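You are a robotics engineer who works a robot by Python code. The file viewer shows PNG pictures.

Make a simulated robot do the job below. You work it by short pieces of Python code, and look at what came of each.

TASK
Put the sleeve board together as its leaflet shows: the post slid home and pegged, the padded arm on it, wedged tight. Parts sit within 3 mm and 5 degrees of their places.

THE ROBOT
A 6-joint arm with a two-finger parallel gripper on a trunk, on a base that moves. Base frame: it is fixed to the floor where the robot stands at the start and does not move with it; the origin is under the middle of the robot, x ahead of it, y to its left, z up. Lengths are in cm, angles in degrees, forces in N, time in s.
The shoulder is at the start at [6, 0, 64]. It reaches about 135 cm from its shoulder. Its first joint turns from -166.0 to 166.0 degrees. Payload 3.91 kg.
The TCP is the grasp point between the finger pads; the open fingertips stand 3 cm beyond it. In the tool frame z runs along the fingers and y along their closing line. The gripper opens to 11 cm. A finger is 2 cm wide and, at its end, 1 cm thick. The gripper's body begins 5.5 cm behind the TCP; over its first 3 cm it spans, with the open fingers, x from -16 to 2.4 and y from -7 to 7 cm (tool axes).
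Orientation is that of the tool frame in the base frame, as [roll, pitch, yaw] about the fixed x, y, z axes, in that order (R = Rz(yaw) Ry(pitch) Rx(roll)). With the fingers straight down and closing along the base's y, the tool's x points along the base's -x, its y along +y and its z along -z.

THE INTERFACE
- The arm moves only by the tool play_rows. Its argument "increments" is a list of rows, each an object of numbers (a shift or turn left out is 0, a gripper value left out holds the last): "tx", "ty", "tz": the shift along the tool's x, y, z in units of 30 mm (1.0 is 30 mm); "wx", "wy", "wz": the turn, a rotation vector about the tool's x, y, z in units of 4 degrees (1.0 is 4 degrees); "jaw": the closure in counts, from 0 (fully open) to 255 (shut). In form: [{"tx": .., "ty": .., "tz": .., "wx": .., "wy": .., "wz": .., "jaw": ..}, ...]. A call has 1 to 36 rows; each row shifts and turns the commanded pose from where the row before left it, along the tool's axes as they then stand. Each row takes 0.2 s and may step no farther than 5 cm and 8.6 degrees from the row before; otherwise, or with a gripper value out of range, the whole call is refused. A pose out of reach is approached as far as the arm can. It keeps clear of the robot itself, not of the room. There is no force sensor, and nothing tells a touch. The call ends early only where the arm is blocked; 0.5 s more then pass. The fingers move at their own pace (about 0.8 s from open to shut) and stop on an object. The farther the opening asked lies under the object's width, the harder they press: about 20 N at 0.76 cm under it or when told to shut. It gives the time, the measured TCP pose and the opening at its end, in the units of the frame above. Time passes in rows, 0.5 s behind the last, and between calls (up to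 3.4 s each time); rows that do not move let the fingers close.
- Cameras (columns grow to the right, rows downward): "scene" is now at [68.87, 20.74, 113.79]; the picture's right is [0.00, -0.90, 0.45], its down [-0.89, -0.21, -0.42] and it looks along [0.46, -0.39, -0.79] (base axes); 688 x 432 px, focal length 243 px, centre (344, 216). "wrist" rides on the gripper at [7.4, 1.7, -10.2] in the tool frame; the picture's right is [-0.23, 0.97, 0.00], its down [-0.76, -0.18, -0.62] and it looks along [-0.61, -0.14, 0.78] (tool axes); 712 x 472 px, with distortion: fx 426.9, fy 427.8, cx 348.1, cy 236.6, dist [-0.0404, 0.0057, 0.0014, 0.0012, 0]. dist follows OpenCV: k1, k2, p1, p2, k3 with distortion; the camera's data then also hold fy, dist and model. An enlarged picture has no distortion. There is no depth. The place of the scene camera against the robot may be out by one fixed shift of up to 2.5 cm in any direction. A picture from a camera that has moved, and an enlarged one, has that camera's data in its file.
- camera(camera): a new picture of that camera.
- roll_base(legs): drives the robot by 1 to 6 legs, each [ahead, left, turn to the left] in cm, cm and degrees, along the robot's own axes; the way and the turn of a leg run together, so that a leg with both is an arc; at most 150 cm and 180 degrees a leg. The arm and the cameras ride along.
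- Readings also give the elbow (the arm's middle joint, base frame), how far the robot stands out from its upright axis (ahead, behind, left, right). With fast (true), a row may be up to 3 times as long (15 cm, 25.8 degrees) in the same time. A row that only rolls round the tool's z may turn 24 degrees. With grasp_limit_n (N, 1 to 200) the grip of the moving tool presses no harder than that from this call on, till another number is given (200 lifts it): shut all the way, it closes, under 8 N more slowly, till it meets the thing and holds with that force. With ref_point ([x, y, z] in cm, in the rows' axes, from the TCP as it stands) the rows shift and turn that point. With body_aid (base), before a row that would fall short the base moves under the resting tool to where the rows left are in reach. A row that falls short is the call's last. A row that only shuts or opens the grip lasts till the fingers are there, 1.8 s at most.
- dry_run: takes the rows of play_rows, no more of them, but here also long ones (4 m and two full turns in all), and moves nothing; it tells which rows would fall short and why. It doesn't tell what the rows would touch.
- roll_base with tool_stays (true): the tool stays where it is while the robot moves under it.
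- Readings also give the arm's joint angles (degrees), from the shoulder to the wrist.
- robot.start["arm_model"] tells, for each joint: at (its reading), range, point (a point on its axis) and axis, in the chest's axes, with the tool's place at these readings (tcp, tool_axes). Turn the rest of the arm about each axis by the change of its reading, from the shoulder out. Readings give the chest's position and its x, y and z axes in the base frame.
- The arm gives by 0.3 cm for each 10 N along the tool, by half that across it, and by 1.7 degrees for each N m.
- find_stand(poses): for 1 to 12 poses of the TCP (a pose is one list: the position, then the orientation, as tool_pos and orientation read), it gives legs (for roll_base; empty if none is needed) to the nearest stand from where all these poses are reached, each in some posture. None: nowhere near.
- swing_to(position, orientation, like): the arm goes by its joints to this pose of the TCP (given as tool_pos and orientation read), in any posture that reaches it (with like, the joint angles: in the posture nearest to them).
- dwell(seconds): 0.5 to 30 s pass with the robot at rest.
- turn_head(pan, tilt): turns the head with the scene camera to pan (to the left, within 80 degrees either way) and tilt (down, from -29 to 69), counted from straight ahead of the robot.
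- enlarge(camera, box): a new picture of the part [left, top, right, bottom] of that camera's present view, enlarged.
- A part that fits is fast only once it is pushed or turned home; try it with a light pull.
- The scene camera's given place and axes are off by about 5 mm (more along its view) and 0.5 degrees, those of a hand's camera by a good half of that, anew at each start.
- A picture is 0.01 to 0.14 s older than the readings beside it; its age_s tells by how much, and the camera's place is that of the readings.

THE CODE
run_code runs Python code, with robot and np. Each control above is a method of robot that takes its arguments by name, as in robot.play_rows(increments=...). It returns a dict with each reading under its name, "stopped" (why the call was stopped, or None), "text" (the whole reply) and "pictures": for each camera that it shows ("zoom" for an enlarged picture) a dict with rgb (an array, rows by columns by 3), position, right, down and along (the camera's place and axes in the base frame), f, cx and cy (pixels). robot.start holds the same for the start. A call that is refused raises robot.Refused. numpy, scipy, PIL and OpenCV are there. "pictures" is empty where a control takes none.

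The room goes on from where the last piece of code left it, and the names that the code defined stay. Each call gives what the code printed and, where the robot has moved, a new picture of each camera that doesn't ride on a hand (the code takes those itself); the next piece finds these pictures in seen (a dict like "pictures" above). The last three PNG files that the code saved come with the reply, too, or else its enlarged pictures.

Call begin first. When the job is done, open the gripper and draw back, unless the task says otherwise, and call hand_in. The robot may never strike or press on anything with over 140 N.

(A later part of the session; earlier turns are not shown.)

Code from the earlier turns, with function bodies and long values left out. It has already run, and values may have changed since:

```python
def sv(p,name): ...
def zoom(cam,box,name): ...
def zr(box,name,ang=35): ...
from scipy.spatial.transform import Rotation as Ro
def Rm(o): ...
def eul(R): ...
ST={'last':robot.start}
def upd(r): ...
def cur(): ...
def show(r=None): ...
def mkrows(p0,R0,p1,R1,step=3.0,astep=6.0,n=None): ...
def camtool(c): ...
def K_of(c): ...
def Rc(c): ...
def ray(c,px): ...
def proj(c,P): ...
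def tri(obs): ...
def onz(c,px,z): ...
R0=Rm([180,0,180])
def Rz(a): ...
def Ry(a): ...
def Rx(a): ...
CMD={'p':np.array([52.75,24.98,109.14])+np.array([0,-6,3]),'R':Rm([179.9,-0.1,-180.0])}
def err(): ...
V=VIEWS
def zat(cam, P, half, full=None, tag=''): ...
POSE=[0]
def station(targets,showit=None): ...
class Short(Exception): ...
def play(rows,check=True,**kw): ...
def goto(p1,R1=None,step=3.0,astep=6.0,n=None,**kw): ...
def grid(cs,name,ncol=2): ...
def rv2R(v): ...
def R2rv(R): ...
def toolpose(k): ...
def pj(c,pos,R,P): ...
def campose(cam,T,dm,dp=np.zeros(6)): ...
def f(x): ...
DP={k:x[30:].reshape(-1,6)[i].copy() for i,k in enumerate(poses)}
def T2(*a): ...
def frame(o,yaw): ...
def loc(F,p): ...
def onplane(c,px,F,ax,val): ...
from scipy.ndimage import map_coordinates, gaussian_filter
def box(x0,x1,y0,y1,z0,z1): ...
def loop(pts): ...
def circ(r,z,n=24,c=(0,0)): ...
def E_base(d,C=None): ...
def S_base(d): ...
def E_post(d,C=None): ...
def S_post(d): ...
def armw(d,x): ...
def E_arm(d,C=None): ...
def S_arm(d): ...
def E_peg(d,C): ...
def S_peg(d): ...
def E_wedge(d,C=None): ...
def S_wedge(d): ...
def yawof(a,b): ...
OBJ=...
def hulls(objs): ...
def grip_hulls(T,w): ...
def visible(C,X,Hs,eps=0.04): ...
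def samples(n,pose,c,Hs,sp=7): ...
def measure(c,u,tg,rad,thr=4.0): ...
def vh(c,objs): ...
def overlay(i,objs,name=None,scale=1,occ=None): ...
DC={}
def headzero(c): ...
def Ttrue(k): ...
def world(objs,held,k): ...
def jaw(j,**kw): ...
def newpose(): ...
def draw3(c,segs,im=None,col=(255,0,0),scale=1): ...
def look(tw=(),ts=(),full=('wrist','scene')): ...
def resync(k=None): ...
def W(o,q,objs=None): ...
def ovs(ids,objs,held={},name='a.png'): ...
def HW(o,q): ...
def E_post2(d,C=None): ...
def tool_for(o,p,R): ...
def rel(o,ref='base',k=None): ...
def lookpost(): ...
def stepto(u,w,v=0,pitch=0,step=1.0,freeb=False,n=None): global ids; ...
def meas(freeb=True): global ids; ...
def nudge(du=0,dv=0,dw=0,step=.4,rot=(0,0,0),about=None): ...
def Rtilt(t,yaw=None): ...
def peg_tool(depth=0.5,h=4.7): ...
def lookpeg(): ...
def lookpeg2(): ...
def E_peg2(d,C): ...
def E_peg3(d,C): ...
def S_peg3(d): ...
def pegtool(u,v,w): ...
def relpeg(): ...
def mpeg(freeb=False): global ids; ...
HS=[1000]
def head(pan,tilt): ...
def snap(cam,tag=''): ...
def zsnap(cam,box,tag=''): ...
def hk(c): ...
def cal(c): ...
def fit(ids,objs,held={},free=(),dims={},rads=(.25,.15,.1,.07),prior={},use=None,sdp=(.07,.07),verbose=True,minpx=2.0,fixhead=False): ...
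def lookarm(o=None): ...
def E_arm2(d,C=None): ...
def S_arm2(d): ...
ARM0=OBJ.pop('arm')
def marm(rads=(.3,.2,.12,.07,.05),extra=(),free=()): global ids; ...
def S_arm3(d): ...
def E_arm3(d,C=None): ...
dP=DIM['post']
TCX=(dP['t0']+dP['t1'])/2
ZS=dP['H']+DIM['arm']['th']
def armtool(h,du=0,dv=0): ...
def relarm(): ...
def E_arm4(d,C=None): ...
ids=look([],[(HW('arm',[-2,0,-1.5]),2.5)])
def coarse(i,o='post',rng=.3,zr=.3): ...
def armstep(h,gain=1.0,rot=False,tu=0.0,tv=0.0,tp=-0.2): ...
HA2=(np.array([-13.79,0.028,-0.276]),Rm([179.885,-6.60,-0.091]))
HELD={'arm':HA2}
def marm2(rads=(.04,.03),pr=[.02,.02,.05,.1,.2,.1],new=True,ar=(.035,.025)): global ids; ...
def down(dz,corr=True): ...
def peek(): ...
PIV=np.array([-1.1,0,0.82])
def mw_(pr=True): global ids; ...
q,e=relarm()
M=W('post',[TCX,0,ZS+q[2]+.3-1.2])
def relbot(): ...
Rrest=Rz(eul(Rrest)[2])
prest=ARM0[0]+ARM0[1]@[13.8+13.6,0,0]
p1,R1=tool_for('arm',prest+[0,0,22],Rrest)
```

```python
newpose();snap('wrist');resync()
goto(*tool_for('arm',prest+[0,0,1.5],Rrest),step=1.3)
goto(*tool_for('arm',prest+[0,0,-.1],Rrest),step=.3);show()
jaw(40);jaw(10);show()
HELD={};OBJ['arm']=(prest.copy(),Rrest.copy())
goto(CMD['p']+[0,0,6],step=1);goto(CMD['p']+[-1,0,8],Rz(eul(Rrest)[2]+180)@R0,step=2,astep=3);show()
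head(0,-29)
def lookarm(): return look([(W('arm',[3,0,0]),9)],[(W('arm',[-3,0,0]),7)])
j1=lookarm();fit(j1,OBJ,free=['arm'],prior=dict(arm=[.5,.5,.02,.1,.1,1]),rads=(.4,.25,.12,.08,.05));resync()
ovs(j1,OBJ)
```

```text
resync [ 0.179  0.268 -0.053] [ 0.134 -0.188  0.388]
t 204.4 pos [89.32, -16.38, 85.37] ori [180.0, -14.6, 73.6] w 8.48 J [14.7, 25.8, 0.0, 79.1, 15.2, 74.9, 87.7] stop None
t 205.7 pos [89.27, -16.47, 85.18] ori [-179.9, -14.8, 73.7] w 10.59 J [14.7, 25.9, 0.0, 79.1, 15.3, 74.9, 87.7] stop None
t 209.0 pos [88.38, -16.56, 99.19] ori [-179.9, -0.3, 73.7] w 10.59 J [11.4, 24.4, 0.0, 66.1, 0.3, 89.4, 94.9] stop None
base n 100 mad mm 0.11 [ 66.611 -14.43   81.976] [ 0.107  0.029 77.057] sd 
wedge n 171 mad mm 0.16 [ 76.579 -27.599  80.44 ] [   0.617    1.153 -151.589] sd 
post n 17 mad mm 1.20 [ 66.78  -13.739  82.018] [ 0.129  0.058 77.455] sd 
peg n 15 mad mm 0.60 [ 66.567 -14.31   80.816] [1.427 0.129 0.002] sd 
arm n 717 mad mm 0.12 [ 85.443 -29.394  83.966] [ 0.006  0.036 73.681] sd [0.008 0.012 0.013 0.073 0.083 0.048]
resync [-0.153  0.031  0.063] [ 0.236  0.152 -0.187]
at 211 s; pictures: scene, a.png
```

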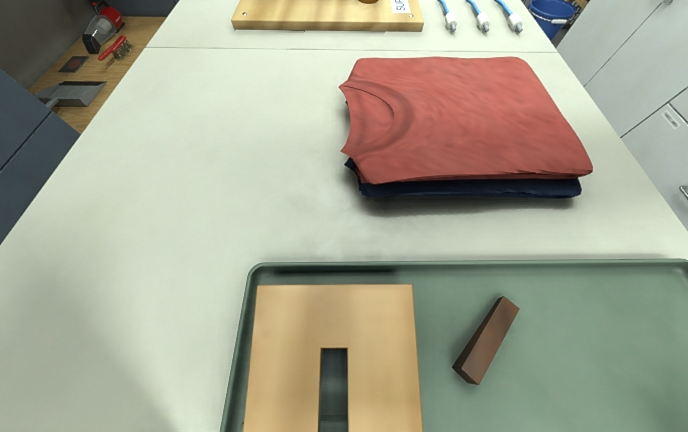

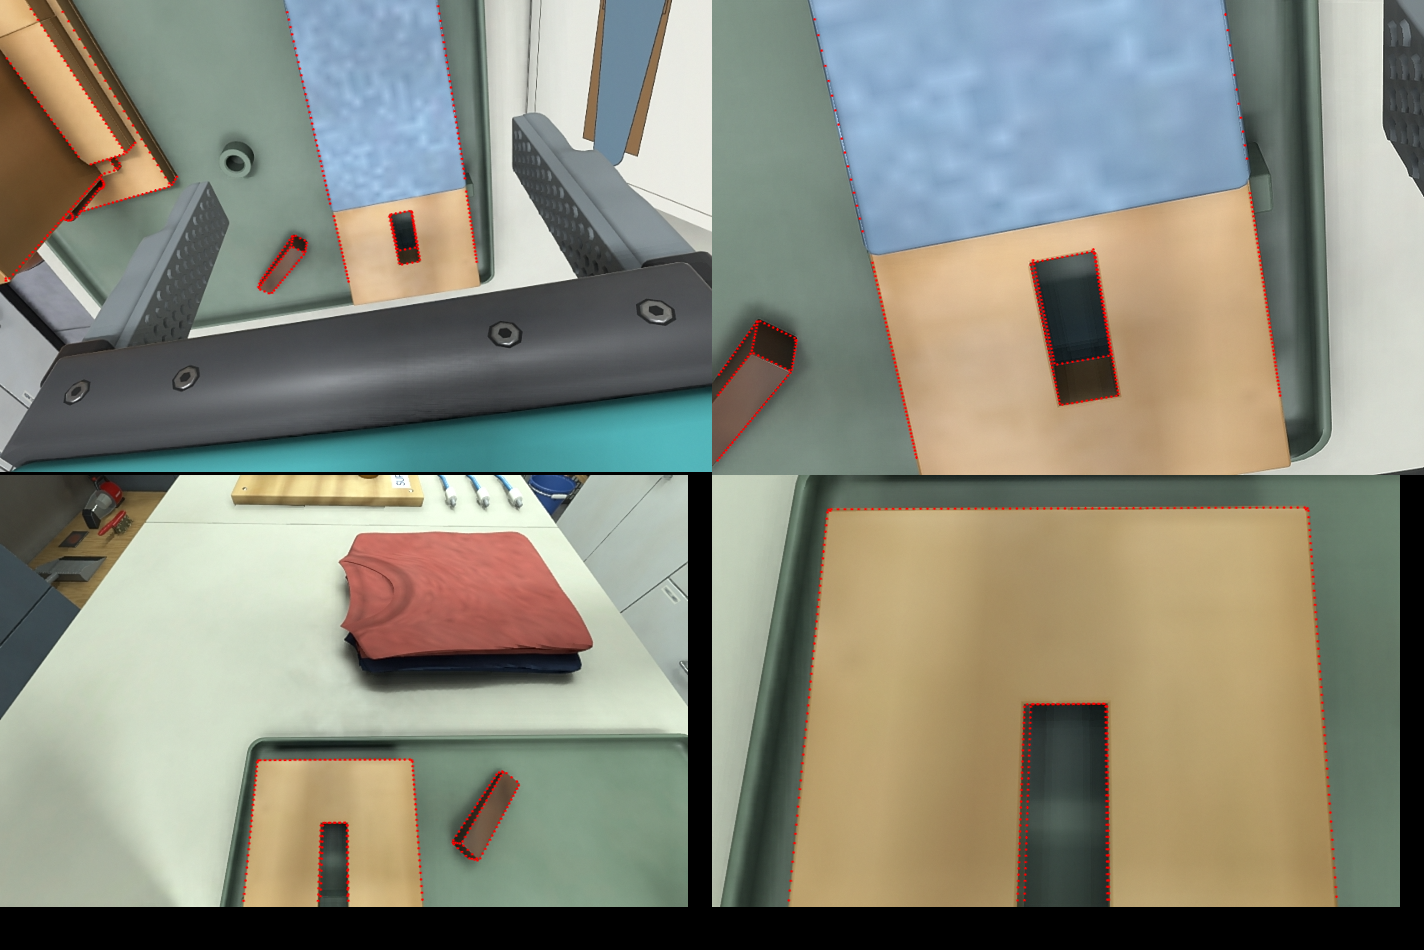

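```python
ayaw=eul(OBJ['arm'][1])[2]
Ra=Rz(ayaw)@Ry(8)@Rz(180)@R0;print(Ra[:,0],Ra[:,2])
Ga=W('arm',[14.9,0,1.0])
goto(Ga+[0,0,6],Ra,step=2,astep=2);show()
j2=lookarm();fit(j1+j2,OBJ,free=['arm'],prior=dict(arm=[.1,.1,.02,.1,.1,.3]),rads=(.2,.12,.08,.05),use=['arm','base','wedge']);resync()
Ga=W('arm',[14.9,0,1.0]);goto(Ga,Ra,step=1);show()
j3=lookarm();fit(j1+j2+j3,OBJ,free=['arm'],prior=dict(arm=[.1,.1,.02,.1,.1,.3]),rads=(.12,.08,.05),use=['arm','base','wedge']);resync();print(DC[HS[0]])
ovs(j3,OBJ)
```

```text
[ 0.278  0.95  -0.139] [-0.039 -0.134 -0.99 ]
t 212.4 pos [89.74, -15.17, 90.86] ori [180.0, 8.0, 73.8] w 10.59 J [8.4, 25.9, 0.0, 72.7, -8.0, 82.4, 99.1] stop None
arm n 1241 mad mm 0.11 [ 85.439 -29.389  83.986] [-0.052  0.07  73.708] sd [0.007 0.009 0.01  0.059 0.07  0.037]
base n 158 mad mm 0.10 [ 66.611 -14.43   81.976] [ 0.107  0.029 77.057] sd 
wedge n 268 mad mm 0.16 [ 76.579 -27.599  80.44 ] [   0.617    1.153 -151.589] sd 
resync [-0.008  0.078  0.082] [-0.098 -0.006  0.072]
t 214.3 pos [89.7, -15.25, 84.79] ori [180.0, 8.0, 73.8] w 10.59 J [8.5, 26.6, 0.0, 77.9, -8.1, 76.4, 99.8] stop None
arm n 1700 mad mm 0.10 [ 85.435 -29.387  84.008] [-0.039 -0.076 73.706] sd [0.006 0.008 0.009 0.046 0.054 0.033]
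base n 164 mad mm 0.12 [ 66.611 -14.43   81.976] [ 0.107  0.029 77.057] sd 
wedge n 334 mad mm 0.16 [ 76.579 -27.599  80.44 ] [   0.617    1.153 -151.589] sd 
resync [-0.003 -0.104 -0.082] [-0.056  0.048  0.094]
[ 0.176 -0.058 -0.037 -0.144  0.027 -0.117]
at 214 s; pictures: scene, a.png
```

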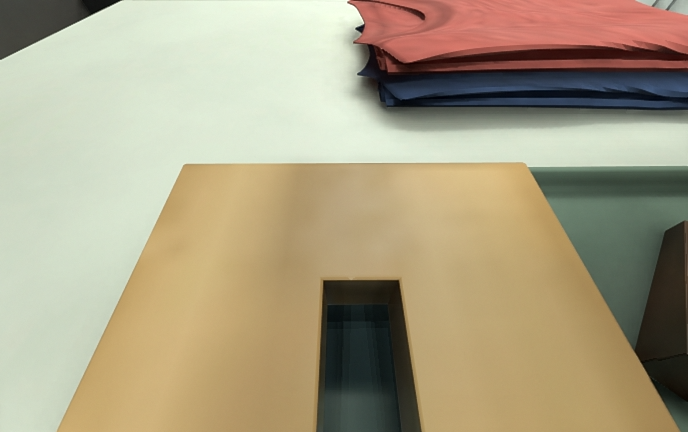

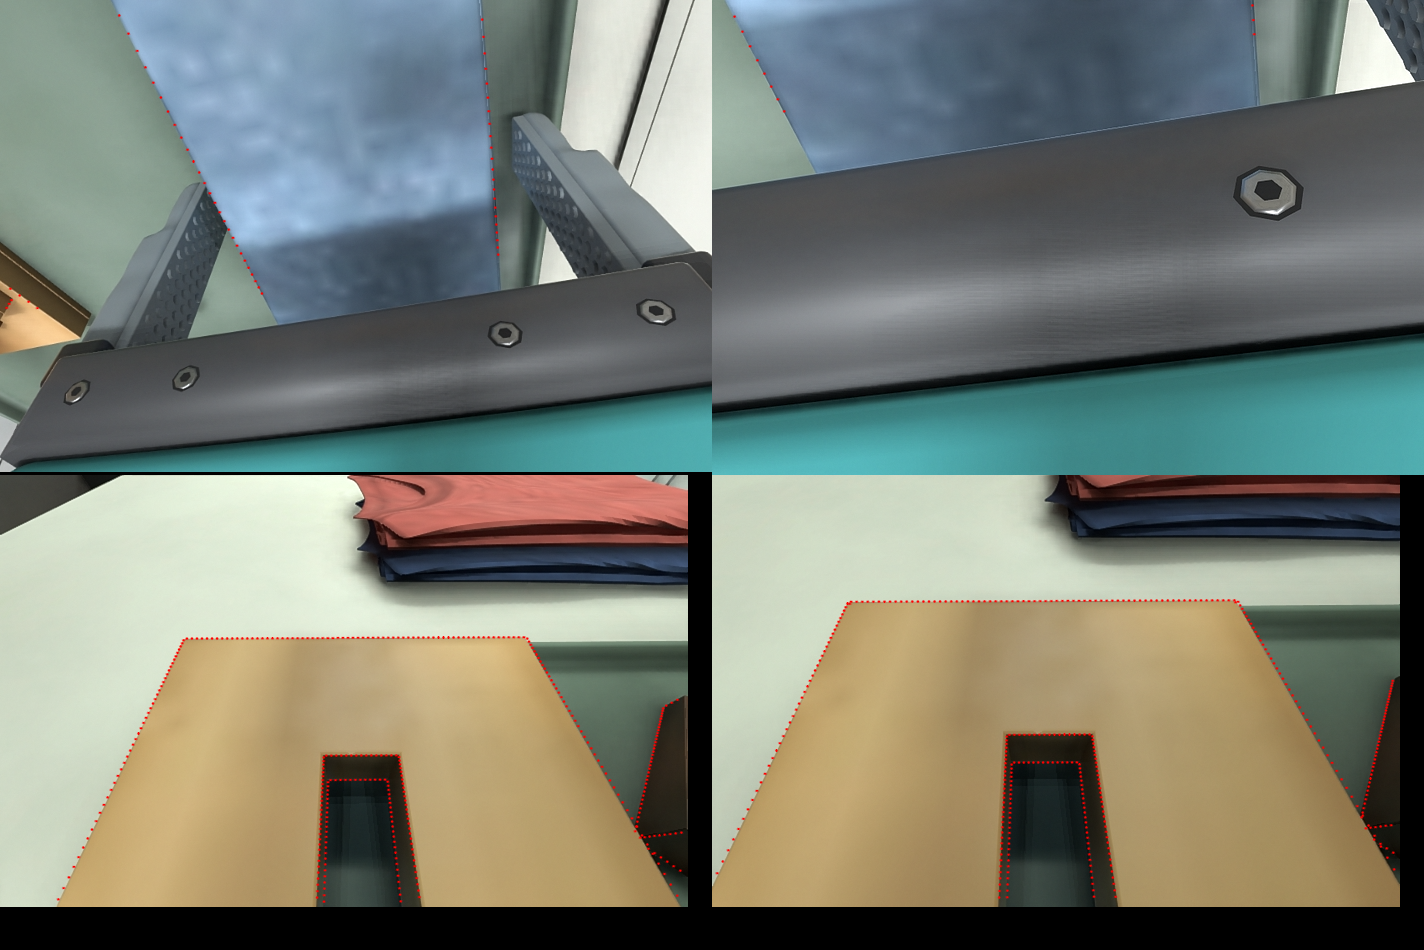

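```python
p,R=Ttrue(POSE[0]);pp,pR=OBJ['arm'];HA0=(R.T@(pp-p),R.T@pR);print(HA0[0],eul(HA0[1]))
jaw(45);jaw(255);show()
ARM1=OBJ.pop('arm');HELD={'arm':HA0}
def marm(rads=(.3,.2,.12,.07,.05)):
    global ids
    ids=look([],[(HW('arm',[-2.5,0,-1]),3)])
    fit(ids,OBJ,HELD,free=['arm'],use=['arm'],prior=dict(arm=[.1,.1,.3,.5,1,.5]),rads=rads,fixhead=True)
marm()
goto(CMD['p']+[0,0,2],step=.5);show();marm()
upd(robot.dwell(seconds=5));marm()
ovs(ids,OBJ,HELD)
```

```text
[-14.53   -0.046   2.945] [179.941   8.143   0.07 ]
t 215.9 pos [89.62, -15.3, 84.79] ori [-179.9, 8.0, 73.8] w 8.39 J [8.5, 26.7, 0.0, 77.8, -8.1, 76.5, 99.9] stop None
arm n 423 mad mm 0.09 [-14.58   -0.022   2.993] [179.706   8.232   0.092] sd [0.004 0.003 0.005 0.071 0.046 0.025]
t 217.1 pos [89.57, -15.29, 86.88] ori [-179.8, 7.8, 73.7] w 8.39 J [8.5, 26.4, 0.0, 76.2, -7.9, 78.4, 99.4] stop None
arm n 425 mad mm 0.09 [-14.583  -0.02    2.987] [179.707   8.324   0.106] sd [0.004 0.003 0.005 0.072 0.045 0.025]
arm n 425 mad mm 0.09 [-14.583  -0.02    2.988] [179.744   8.317   0.106] sd [0.004 0.003 0.005 0.072 0.045 0.025]
at 222 s; pictures: scene, a.png
```

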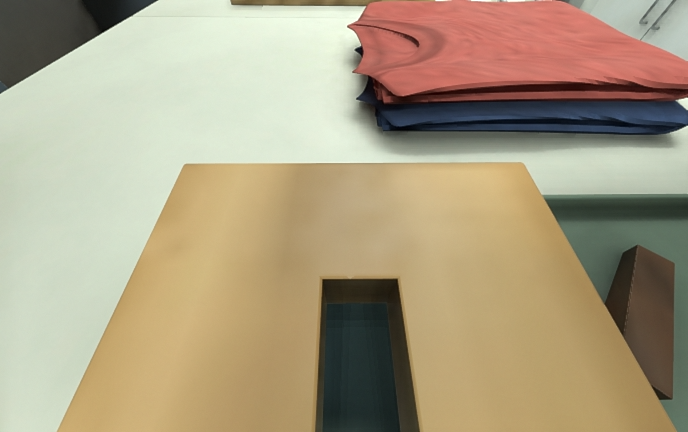

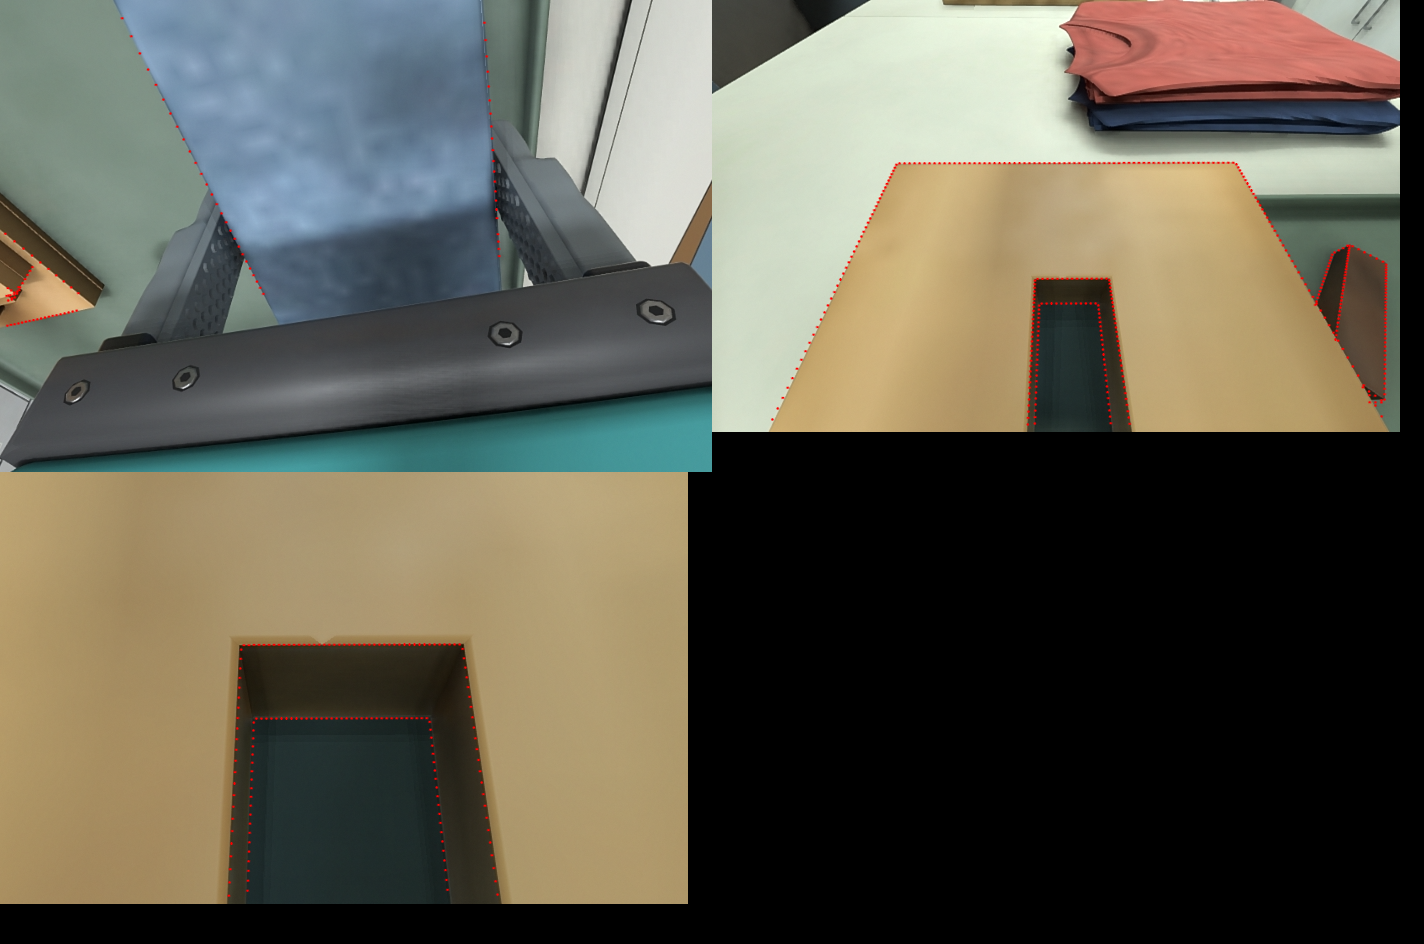

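```python
def regrip(dx):
    global HELD
    goto(CMD['p']+[0,0,-2],step=.5);jaw(30)
    goto(CMD['p']+ARM1[1]@[dx,0,0],step=.5);jaw(50);jaw(255);show()
    q,Q=HELD['arm'];HELD={'arm':(q-Q@[dx,0,0],Q)};marm()
    goto(CMD['p']+[0,0,2],step=.5);show();marm()
    upd(robot.dwell(seconds=4));marm()
regrip(1.3)
ovs(ids,OBJ,HELD)
```

```text
t 226.4 pos [90.03, -14.03, 84.74] ori [179.8, 7.9, 73.6] w 8.23 J [7.6, 26.8, 0.0, 77.7, -8.0, 76.4, 100.7] stop None
arm n 456 mad mm 0.11 [-15.915  -0.013   3.121] [179.998   8.084   0.063] sd [0.005 0.003 0.005 0.071 0.044 0.023]
t 227.7 pos [90.17, -14.06, 86.9] ori [179.9, 7.7, 73.7] w 8.23 J [7.7, 26.5, 0.0, 76.0, -7.8, 78.4, 100.3] stop None
arm n 459 mad mm 0.11 [-15.92   -0.014   3.112] [179.99    8.118   0.068] sd [0.005 0.003 0.005 0.071 0.044 0.023]
arm n 463 mad mm 0.10 [-15.911  -0.014   3.109] [179.971   8.142   0.067] sd [0.005 0.003 0.006 0.072 0.043 0.024]
at 232 s; pictures: scene, a.png
```

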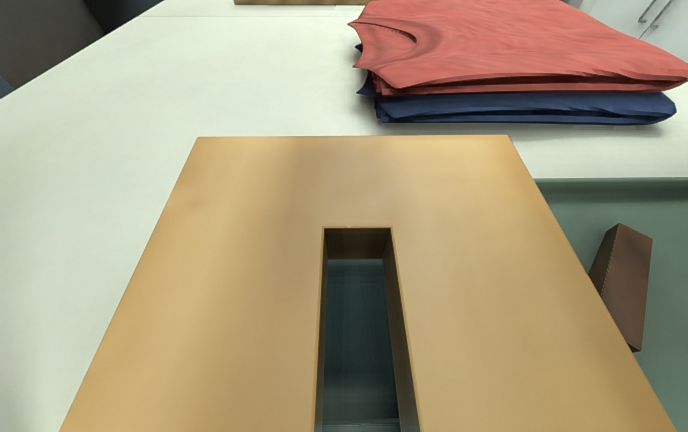

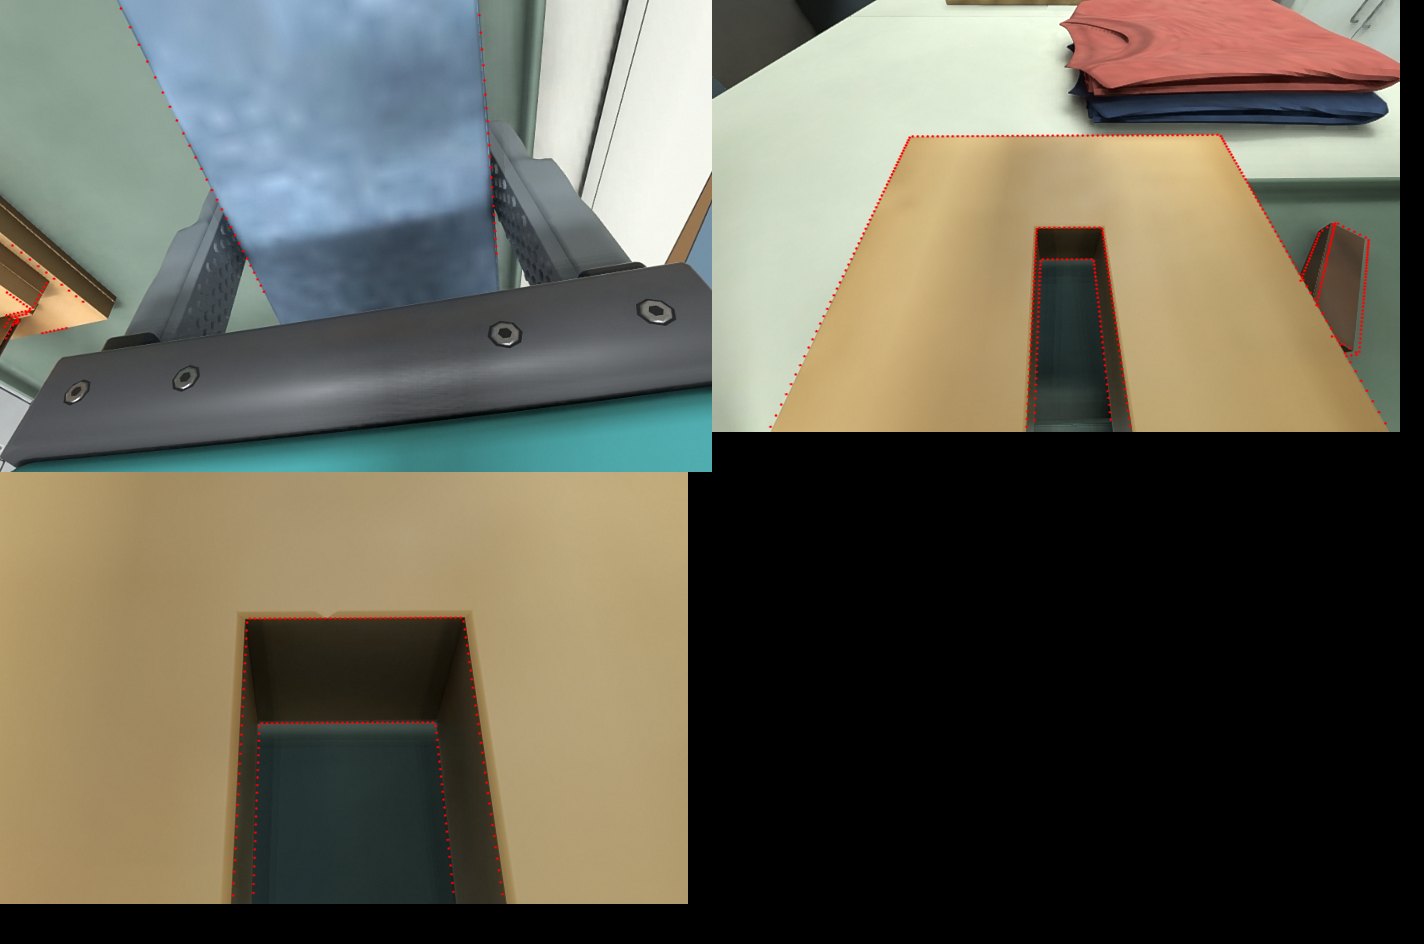

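```python
regrip(1.6)
c=cal(V[ids[1]]);print(loc(world({},HELD,POSE[0])['arm'],c['position']))
ovs(ids,OBJ,HELD)
```

```text
t 236.1 pos [90.54, -12.51, 84.85] ori [-179.9, 8.0, 73.7] w 8.03 J [6.5, 27.2, 0.0, 77.0, -8.1, 77.0, 101.7] stop None
arm n 502 mad mm 0.11 [-17.513  -0.045   3.389] [179.671   8.162   0.169] sd [0.003 0.003 0.005 0.084 0.041 0.023]
t 237.3 pos [90.58, -12.63, 86.88] ori [-179.9, 7.8, 73.6] w 8.02 J [6.6, 26.8, 0.0, 75.5, -7.8, 78.9, 101.3] stop None
arm n 161 mad mm 0.12 [-17.565  -0.158   3.51 ] [176.805   9.582   0.375] sd [0.005 0.005 0.012 0.177 0.051 0.045]
arm n 199 mad mm 0.09 [-17.522  -0.148   3.803] [176.636  11.23    0.26 ] sd [0.004 0.004 0.01  0.151 0.043 0.042]
[ 2.942 -0.793  5.432]
at 241 s; pictures: scene, a.png
```

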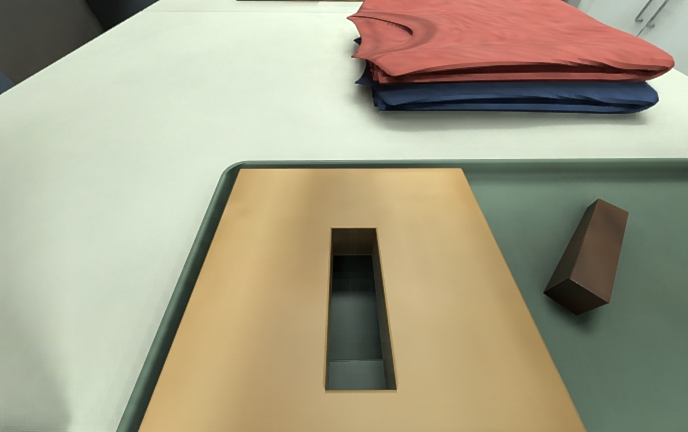

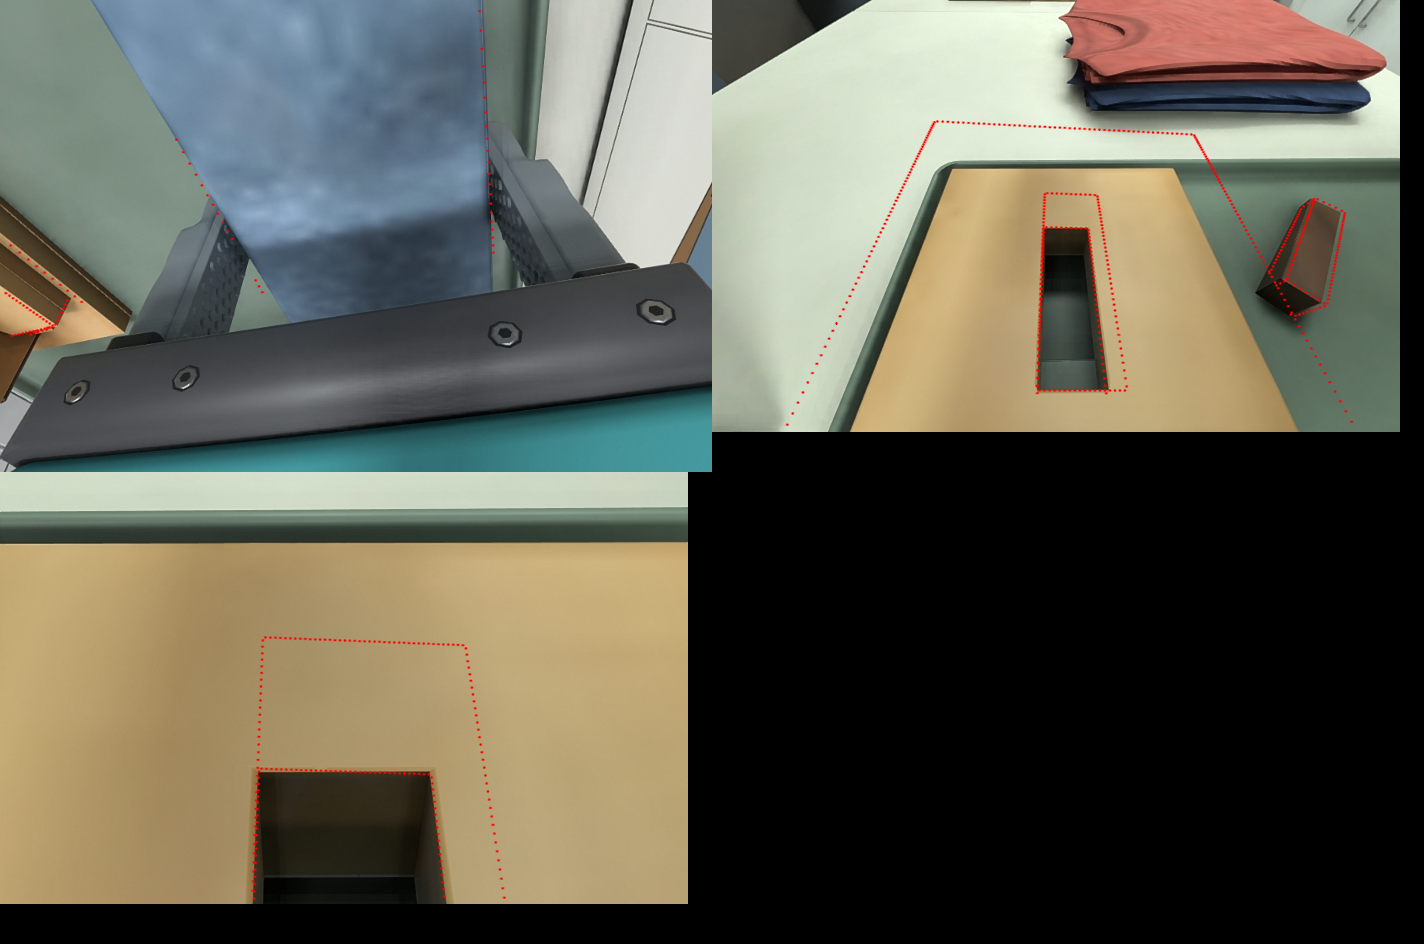

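```python
goto(CMD['p']+[0,0,-2],step=.4);jaw(30)
goto(CMD['p']+ARM1[1]@[-1.65,0,0],step=.5)
HELD={'arm':(np.array([-15.87,-0.014,3.11]),Rm([180,8.1,0.07]))};marm(rads=(.4,.3,.2,.12,.07,.05))
jaw(55);jaw(255);show();marm()
goto(CMD['p']+[0,0,2],step=.5);show();marm()
upd(robot.dwell(seconds=3));marm()
ovs(ids,OBJ,HELD)
```

```text
arm n 455 mad mm 0.11 [-15.954  -0.093   3.213] [179.648   8.31    0.038] sd [0.005 0.003 0.006 0.072 0.045 0.024]
t 246.7 pos [90.03, -13.99, 84.86] ori [179.8, 8.2, 73.5] w 8.23 J [7.6, 26.8, 0.0, 77.6, -8.3, 76.4, 100.9] stop None
arm n 455 mad mm 0.11 [-15.901  -0.007   3.235] [-179.989    8.353    0.034] sd [0.005 0.003 0.006 0.072 0.045 0.024]
t 247.9 pos [90.08, -14.24, 86.87] ori [179.9, 7.8, 73.5] w 8.22 J [7.7, 26.5, 0.0, 76.0, -7.8, 78.4, 100.3] stop None
arm n 454 mad mm 0.10 [-15.901  -0.009   3.226] [-179.985    8.397    0.053] sd [0.005 0.003 0.006 0.073 0.043 0.024]
arm n 455 mad mm 0.11 [-15.905  -0.009   3.23 ] [-179.993    8.4      0.051] sd [0.005 0.003 0.006 0.073 0.044 0.024]
at 251 s; pictures: scene, a.png
```

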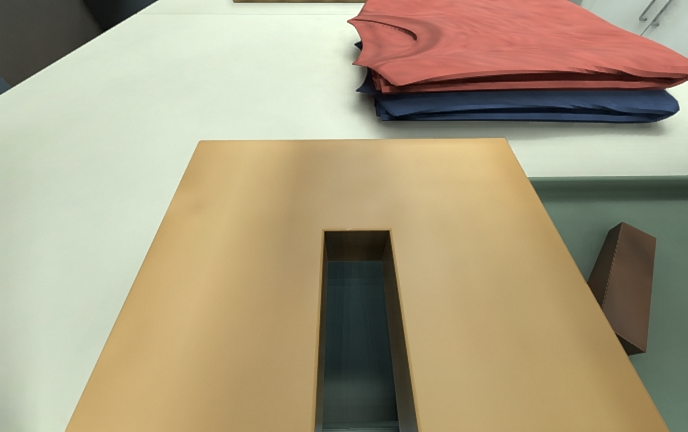

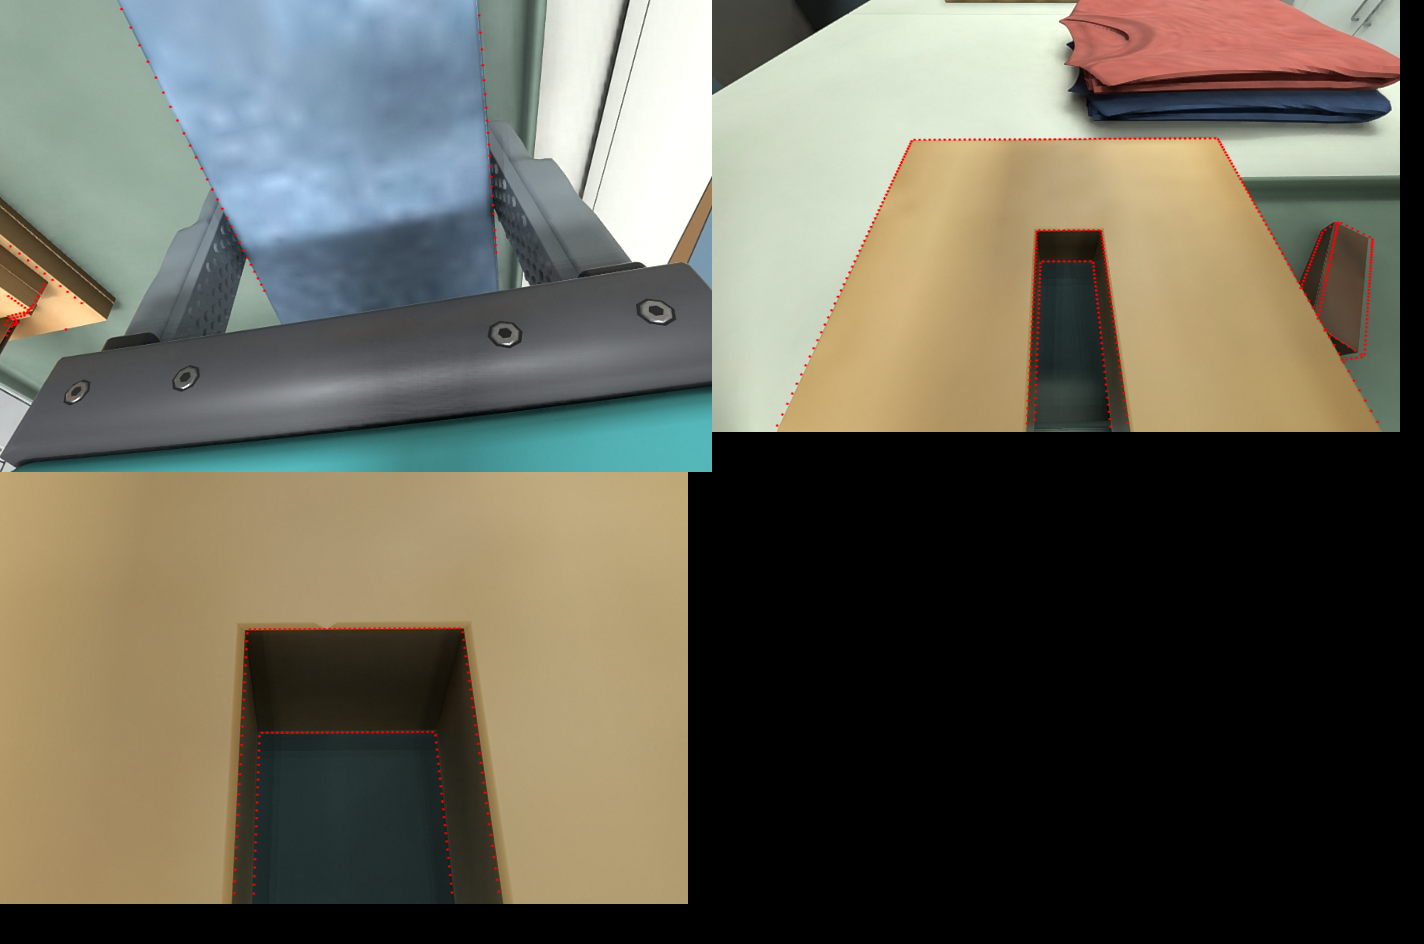

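```python
def glide(p1,R1=None,vmax=1.5,**kw):
    p0,Rr=CMD['p'],CMD['R'];R1=Rr if R1 is None else R1;p1=np.array(p1,float)
    rv=Ro.from_matrix(Rr.T@R1).as_rotvec();n=int(np.clip(np.ceil(max(np.linalg.norm(p1-p0)/vmax,np.degrees(np.linalg.norm(rv))/4)*1.6),3,36))
    s=(1-np.cos(np.pi*np.arange(n+1)/n))/2;rows=[]
    for a,b in zip(s[:-1],s[1:]): rows+=mkrows(p0+(p1-p0)*a,Rr@Ro.from_rotvec(rv*a).as_matrix(),p0+(p1-p0)*b,Rr@Ro.from_rotvec(rv*b).as_matrix(),n=1)
    r=play(rows,**kw);CMD['p'],CMD['R']=p1.copy(),R1.copy();return r
glide(CMD['p']+[0,0,19]);marm(rads=(.15,.08,.05));resync()
assert abs(HELD['arm'][0][2]-3.23)<.3
glide(*armtool(dP['TH']+3.2));show()
def marm3(new=True,co=True):
    global ids
    if new: ids=look([],[(HW('arm',[-1,0,-1.5]),2.6)])
    fit(ids,OBJ,HELD,free=['arm'],use=['arm'],prior=dict(arm=[.02,.03,.1,.2,.4,.1]),rads=(.08,.05,.03),fixhead=True,verbose=False)
    if co: coarse(ids[-1],zr=.1)
    fit(ids,OBJ,HELD,use=['post'],rads=(.04,.03),fixhead=True,sdp=(.1,.07),verbose=False);print('held',HELD['arm'][0],eul(HELD['arm'][1]),'DP',DP[POSE[0]],'\nREL',relarm())
marm3();ovs(ids[1:],OBJ,HELD)
```

```text
arm n 455 mad mm 0.12 [-15.898  -0.006   3.224] [179.988   8.412   0.049] sd [0.005 0.003 0.006 0.077 0.043 0.024]
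resync [ 0.009 -0.118 -0.106] [ 0.234 -0.146 -0.211]
t 262.3 pos [71.3, 5.78, 104.68] ori [-180.0, 8.7, 77.3] w 8.22 J [-7.5, 6.4, 0.0, 85.3, -8.0, 91.0, 110.3] stop None
coarse [2.215 0.14  0.08  0.1  ]
held [-15.901  -0.008   3.226] [179.877   8.452   0.065] DP [-0.033  0.15   0.099 -0.    -0.009 -0.015] 
REL (array([ 0.144, -0.007,  8.408]), array([-0.227,  0.126, -0.227]))
at 262 s; pictures: scene, a.png
```

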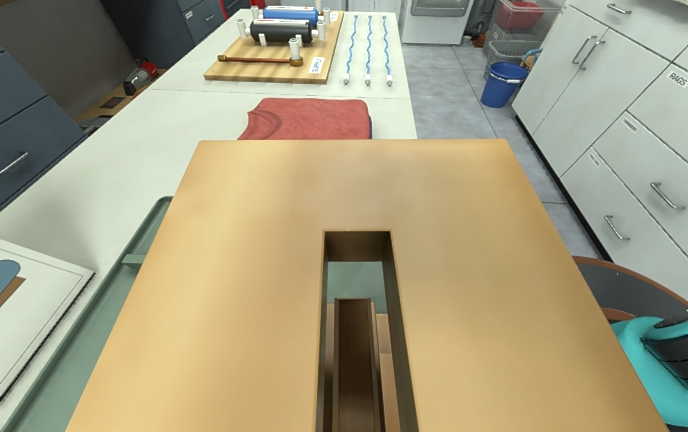

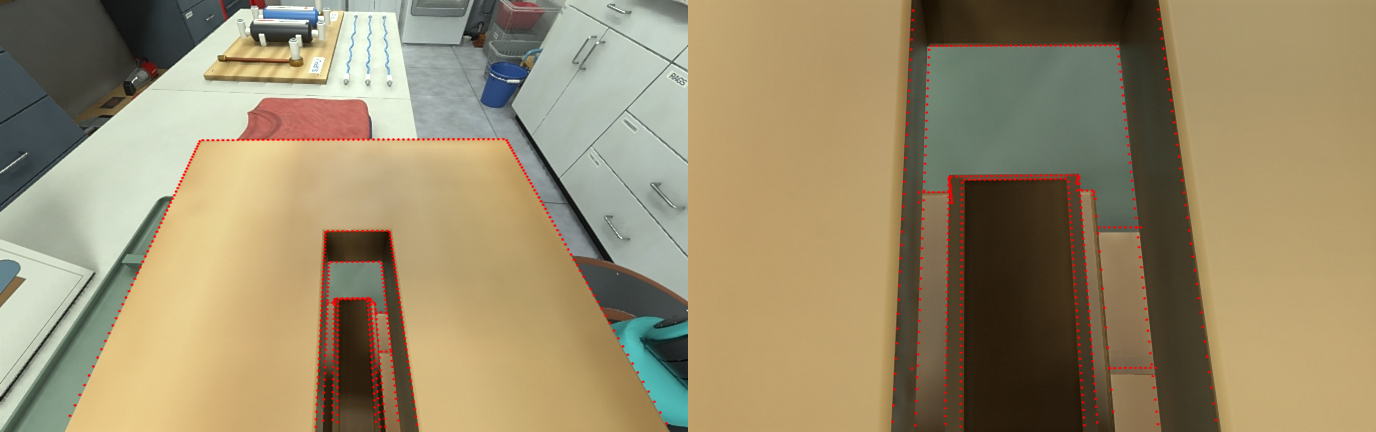

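```python
head(0,-21)
def look3(): return look([],[(HW('arm',[0.5,0,-1.5]),5),(HW('arm',[2.2,0,-1.5]),1.6)])
ids=look3()
fit(ids,OBJ,HELD,use=['arm'],rads=(.25,.15,.08,.05,.03));print(DC[HS[0]])
c=cal(V[ids[1]]);print(loc(world({},HELD,POSE[0])['arm'],c['position']))
coarse(ids[-2],zr=.1)
fit(ids,OBJ,HELD,use=['post'],rads=(.04,.03),fixhead=True,sdp=(.1,.07));print(DP[POSE[0]],relarm())
ovs(ids[1:],OBJ,HELD)
```

```text
arm n 790 mad mm 0.07 [-15.901  -0.008   3.226] [179.877   8.452   0.065] sd 
[ 0.058 -0.02   0.073 -0.183 -0.084  0.077]
[ 2.158 -0.368  4.161]
coarse [2.418 0.26  0.02  0.1  ]
post n 681 mad mm 0.10 [ 66.78  -13.739  82.018] [ 0.129  0.058 77.455] sd 
[ 0.028  0.255  0.054 -0.271  0.095  0.034] (array([ 0.259, -0.01 ,  8.456]), array([-0.178,  0.393, -0.143]))
at 263 s; pictures: scene, a.png
```

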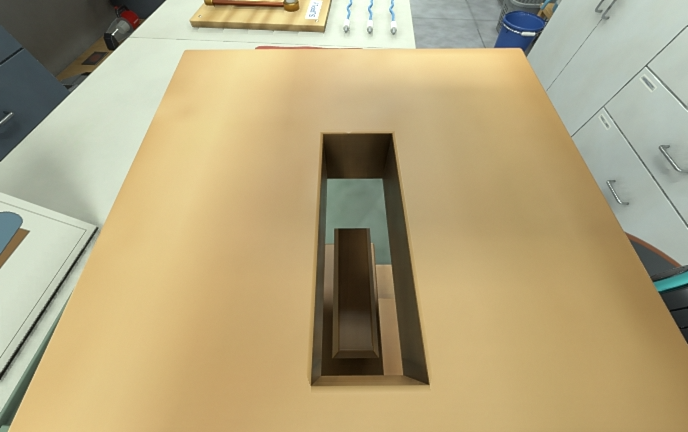

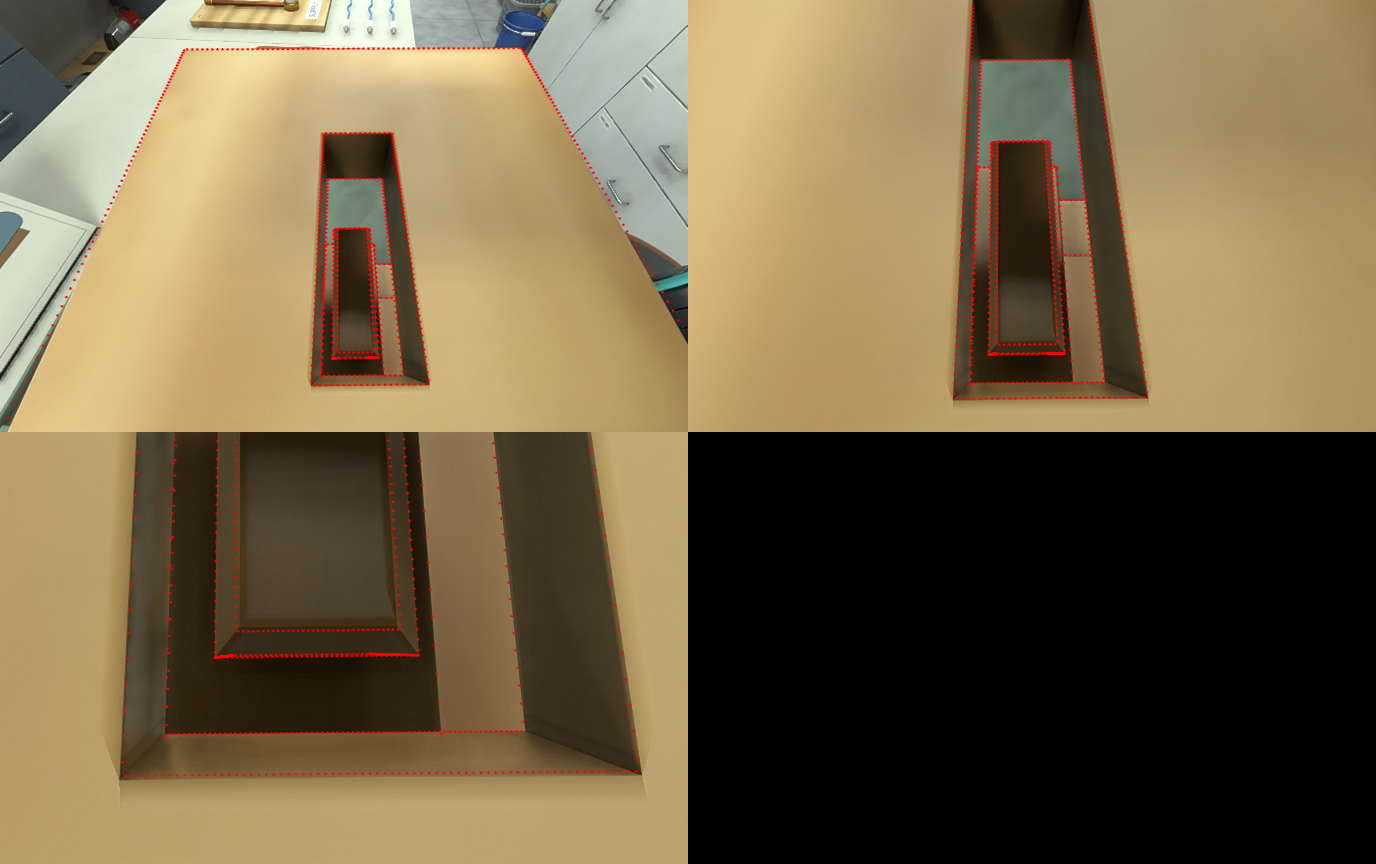

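```python
def marm3(new=True,co=True):
    global ids
    if new: ids=look3()
    fit(ids,OBJ,HELD,free=['arm'],use=['arm'],prior=dict(arm=[.02,.03,.1,.1,.3,.1]),rads=(.1,.05,.03),fixhead=True,verbose=False)
    if co: coarse(ids[-2],rng=.36,zr=.2)
    fit(ids,OBJ,HELD,use=['post'],rads=(.04,.03),fixhead=True,sdp=(.15,.07),verbose=False);print('held',HELD['arm'][0],eul(HELD['arm'][1]),'DP',DP[POSE[0]],'\nREL',relarm())
q,e=relarm()
nudge(-.2,0,-1.5,step=.4,rot=(.1,-.7,.1),about=W('post',[TCX,0,ZS+q[2]-1.7]));marm3()
q,e=relarm();nudge(-q[0]*.7,-q[1]*.7,5.6-q[2],step=.3);marm3()
ovs(ids[2:],OBJ,HELD)
```

```text
coarse [2.314 0.24  0.12  0.1  ]
held [-15.908  -0.005   3.227] [179.899   8.473   0.067] DP [-0.021  0.251  0.107 -0.002  0.018 -0.174] 
REL (array([0.058, 0.084, 7.073]), array([-0.036, -0.429,  0.062]))
coarse [ 2.391  0.06  -0.08  -0.1  ]
held [-15.904  -0.007   3.225] [179.98    8.46    0.078] DP [ 0.077  0.032 -0.111 -0.03   0.031 -0.004] 
REL (array([-0.238, -0.1  ,  5.184]), array([ 0.113, -0.549, -0.078]))
at 266 s; pictures: scene, a.png
```

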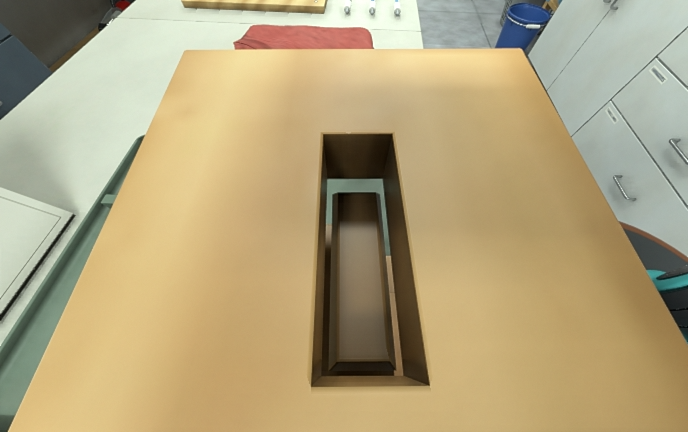

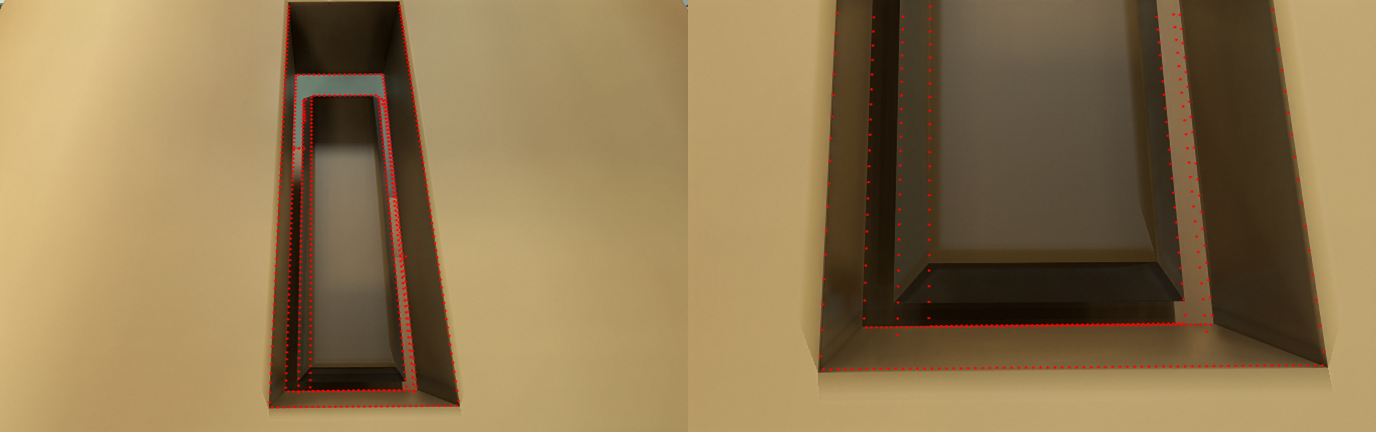

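```python
def tenon_edges():
    H,t0,t1,tw,TH,tz,tc=[dP[k] for k in 'H t0 t1 tw TH tz tc'.split()];zs=H+TH-tz;zt=H+TH
    return [((t1,-tw+.1,zs),(t1,tw-.1,zs),1),((t1-tc,-tw+tc+.1,zt),(t1-tc,tw-tc-.1,zt),1),((t0+tc,-tw+tc+.1,zt),(t0+tc,tw-tc-.1,zt),1),
            ((t1-.2,-tw,zs),(t1-2,-tw,zs),.7),((t1-.2,tw,zs),(t1-2,tw,zs),.7),((t1-.3,-tw+tc,zt),(t1-2,-tw+tc,zt),.4),((t1-.3,tw-tc,zt),(t1-2,tw-tc,zt),.4),
            ((t1-tc,-tw+tc,zt),(t1,-tw,zs),.3),((t1-tc,tw-tc,zt),(t1,tw,zs),.3)]
def tsearch(idl,q0,rng=.2,zr=.25,cap=2.0):
    # tenon's place relative to the held arm; q = arm relative to its seat on the post
    k=V[idl[0]]['pose'];DP[k]=np.zeros(6);pa,Ra_=world({},HELD,k)['arm'];Rp_=OBJ['post'][1]
    E=tenon_edges();X=np.concatenate([np.linspace(a,b,12) for a,b,w in E]);D=np.concatenate([np.tile(np.subtract(b,a)/np.linalg.norm(np.subtract(b,a)),(12,1)) for a,b,w in E]);wt=np.repeat([w for a,b,w in E],12)
    A,B,Z=np.meshgrid(np.arange(-rng,rng+.001,.01),np.arange(-rng,rng+.001,.01),np.arange(-zr,zr+.001,.05),indexing='ij');Q=np.c_[A.ravel(),B.ravel(),Z.ravel()]+q0
    sc=np.zeros(len(Q))
    for i in idl:
        c=cal(V[i]);im=gaussian_filter(np.sqrt(c['rgb'].astype(np.float32)/255)*255,(1.0,1.0,0)).mean(2);gy,gx=np.gradient(im)
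        Xw=(X-[TCX,0,ZS]-q0)@Rp_.T+pa;tg=pj(c,c['position'],Rc(c),Xw+D@Rp_.T*.01)-pj(c,c['position'],Rc(c),Xw);tg/=np.linalg.norm(tg,axis=1)[:,None]
        P=((X[None]-[TCX,0,ZS]-Q[:,None])@Rp_.T+pa).reshape(-1,3);uu=pj(c,c['position'],Rc(c),P)-.5
        g=abs(-map_coordinates(gx,[uu[:,1],uu[:,0]],order=1).reshape(len(Q),-1)*tg[:,1]+map_coordinates(gy,[uu[:,1],uu[:,0]],order=1).reshape(len(Q),-1)*tg[:,0])
        sc+=(np.tanh(g/cap)*wt).sum(1)/wt.sum()
    j=sc.argmax();q=Q[j];qr,e=relarm();DP[k][:3]=Rp_@(q-qr)
    far=np.linalg.norm((Q-q)[:,:2],axis=1)>.07
    print('tenon search',q,'score %.2f'%sc[j],'next %.2f'%sc[far].max(),'reading',qr,'angles',e);return q
def tdraw(i):
    c=cal(V[i]);return dict(rgb=draw3(c,[(W('post',a),W('post',b)) for a,b,w in tenon_edges()]))
QQ=tsearch(ids[2:],np.array([0,-.05,5.5]),rng=.25,zr=.35)
grid([tdraw(i) for i in ids[2:]],'a.png')
```

```text
tenon search [-0.02 -0.06  5.55] score 1.45 next 1.34 reading [-0.286 -0.032  5.285] angles [ 0.088 -0.585 -0.074]
at 266 s; pictures: a.png
```

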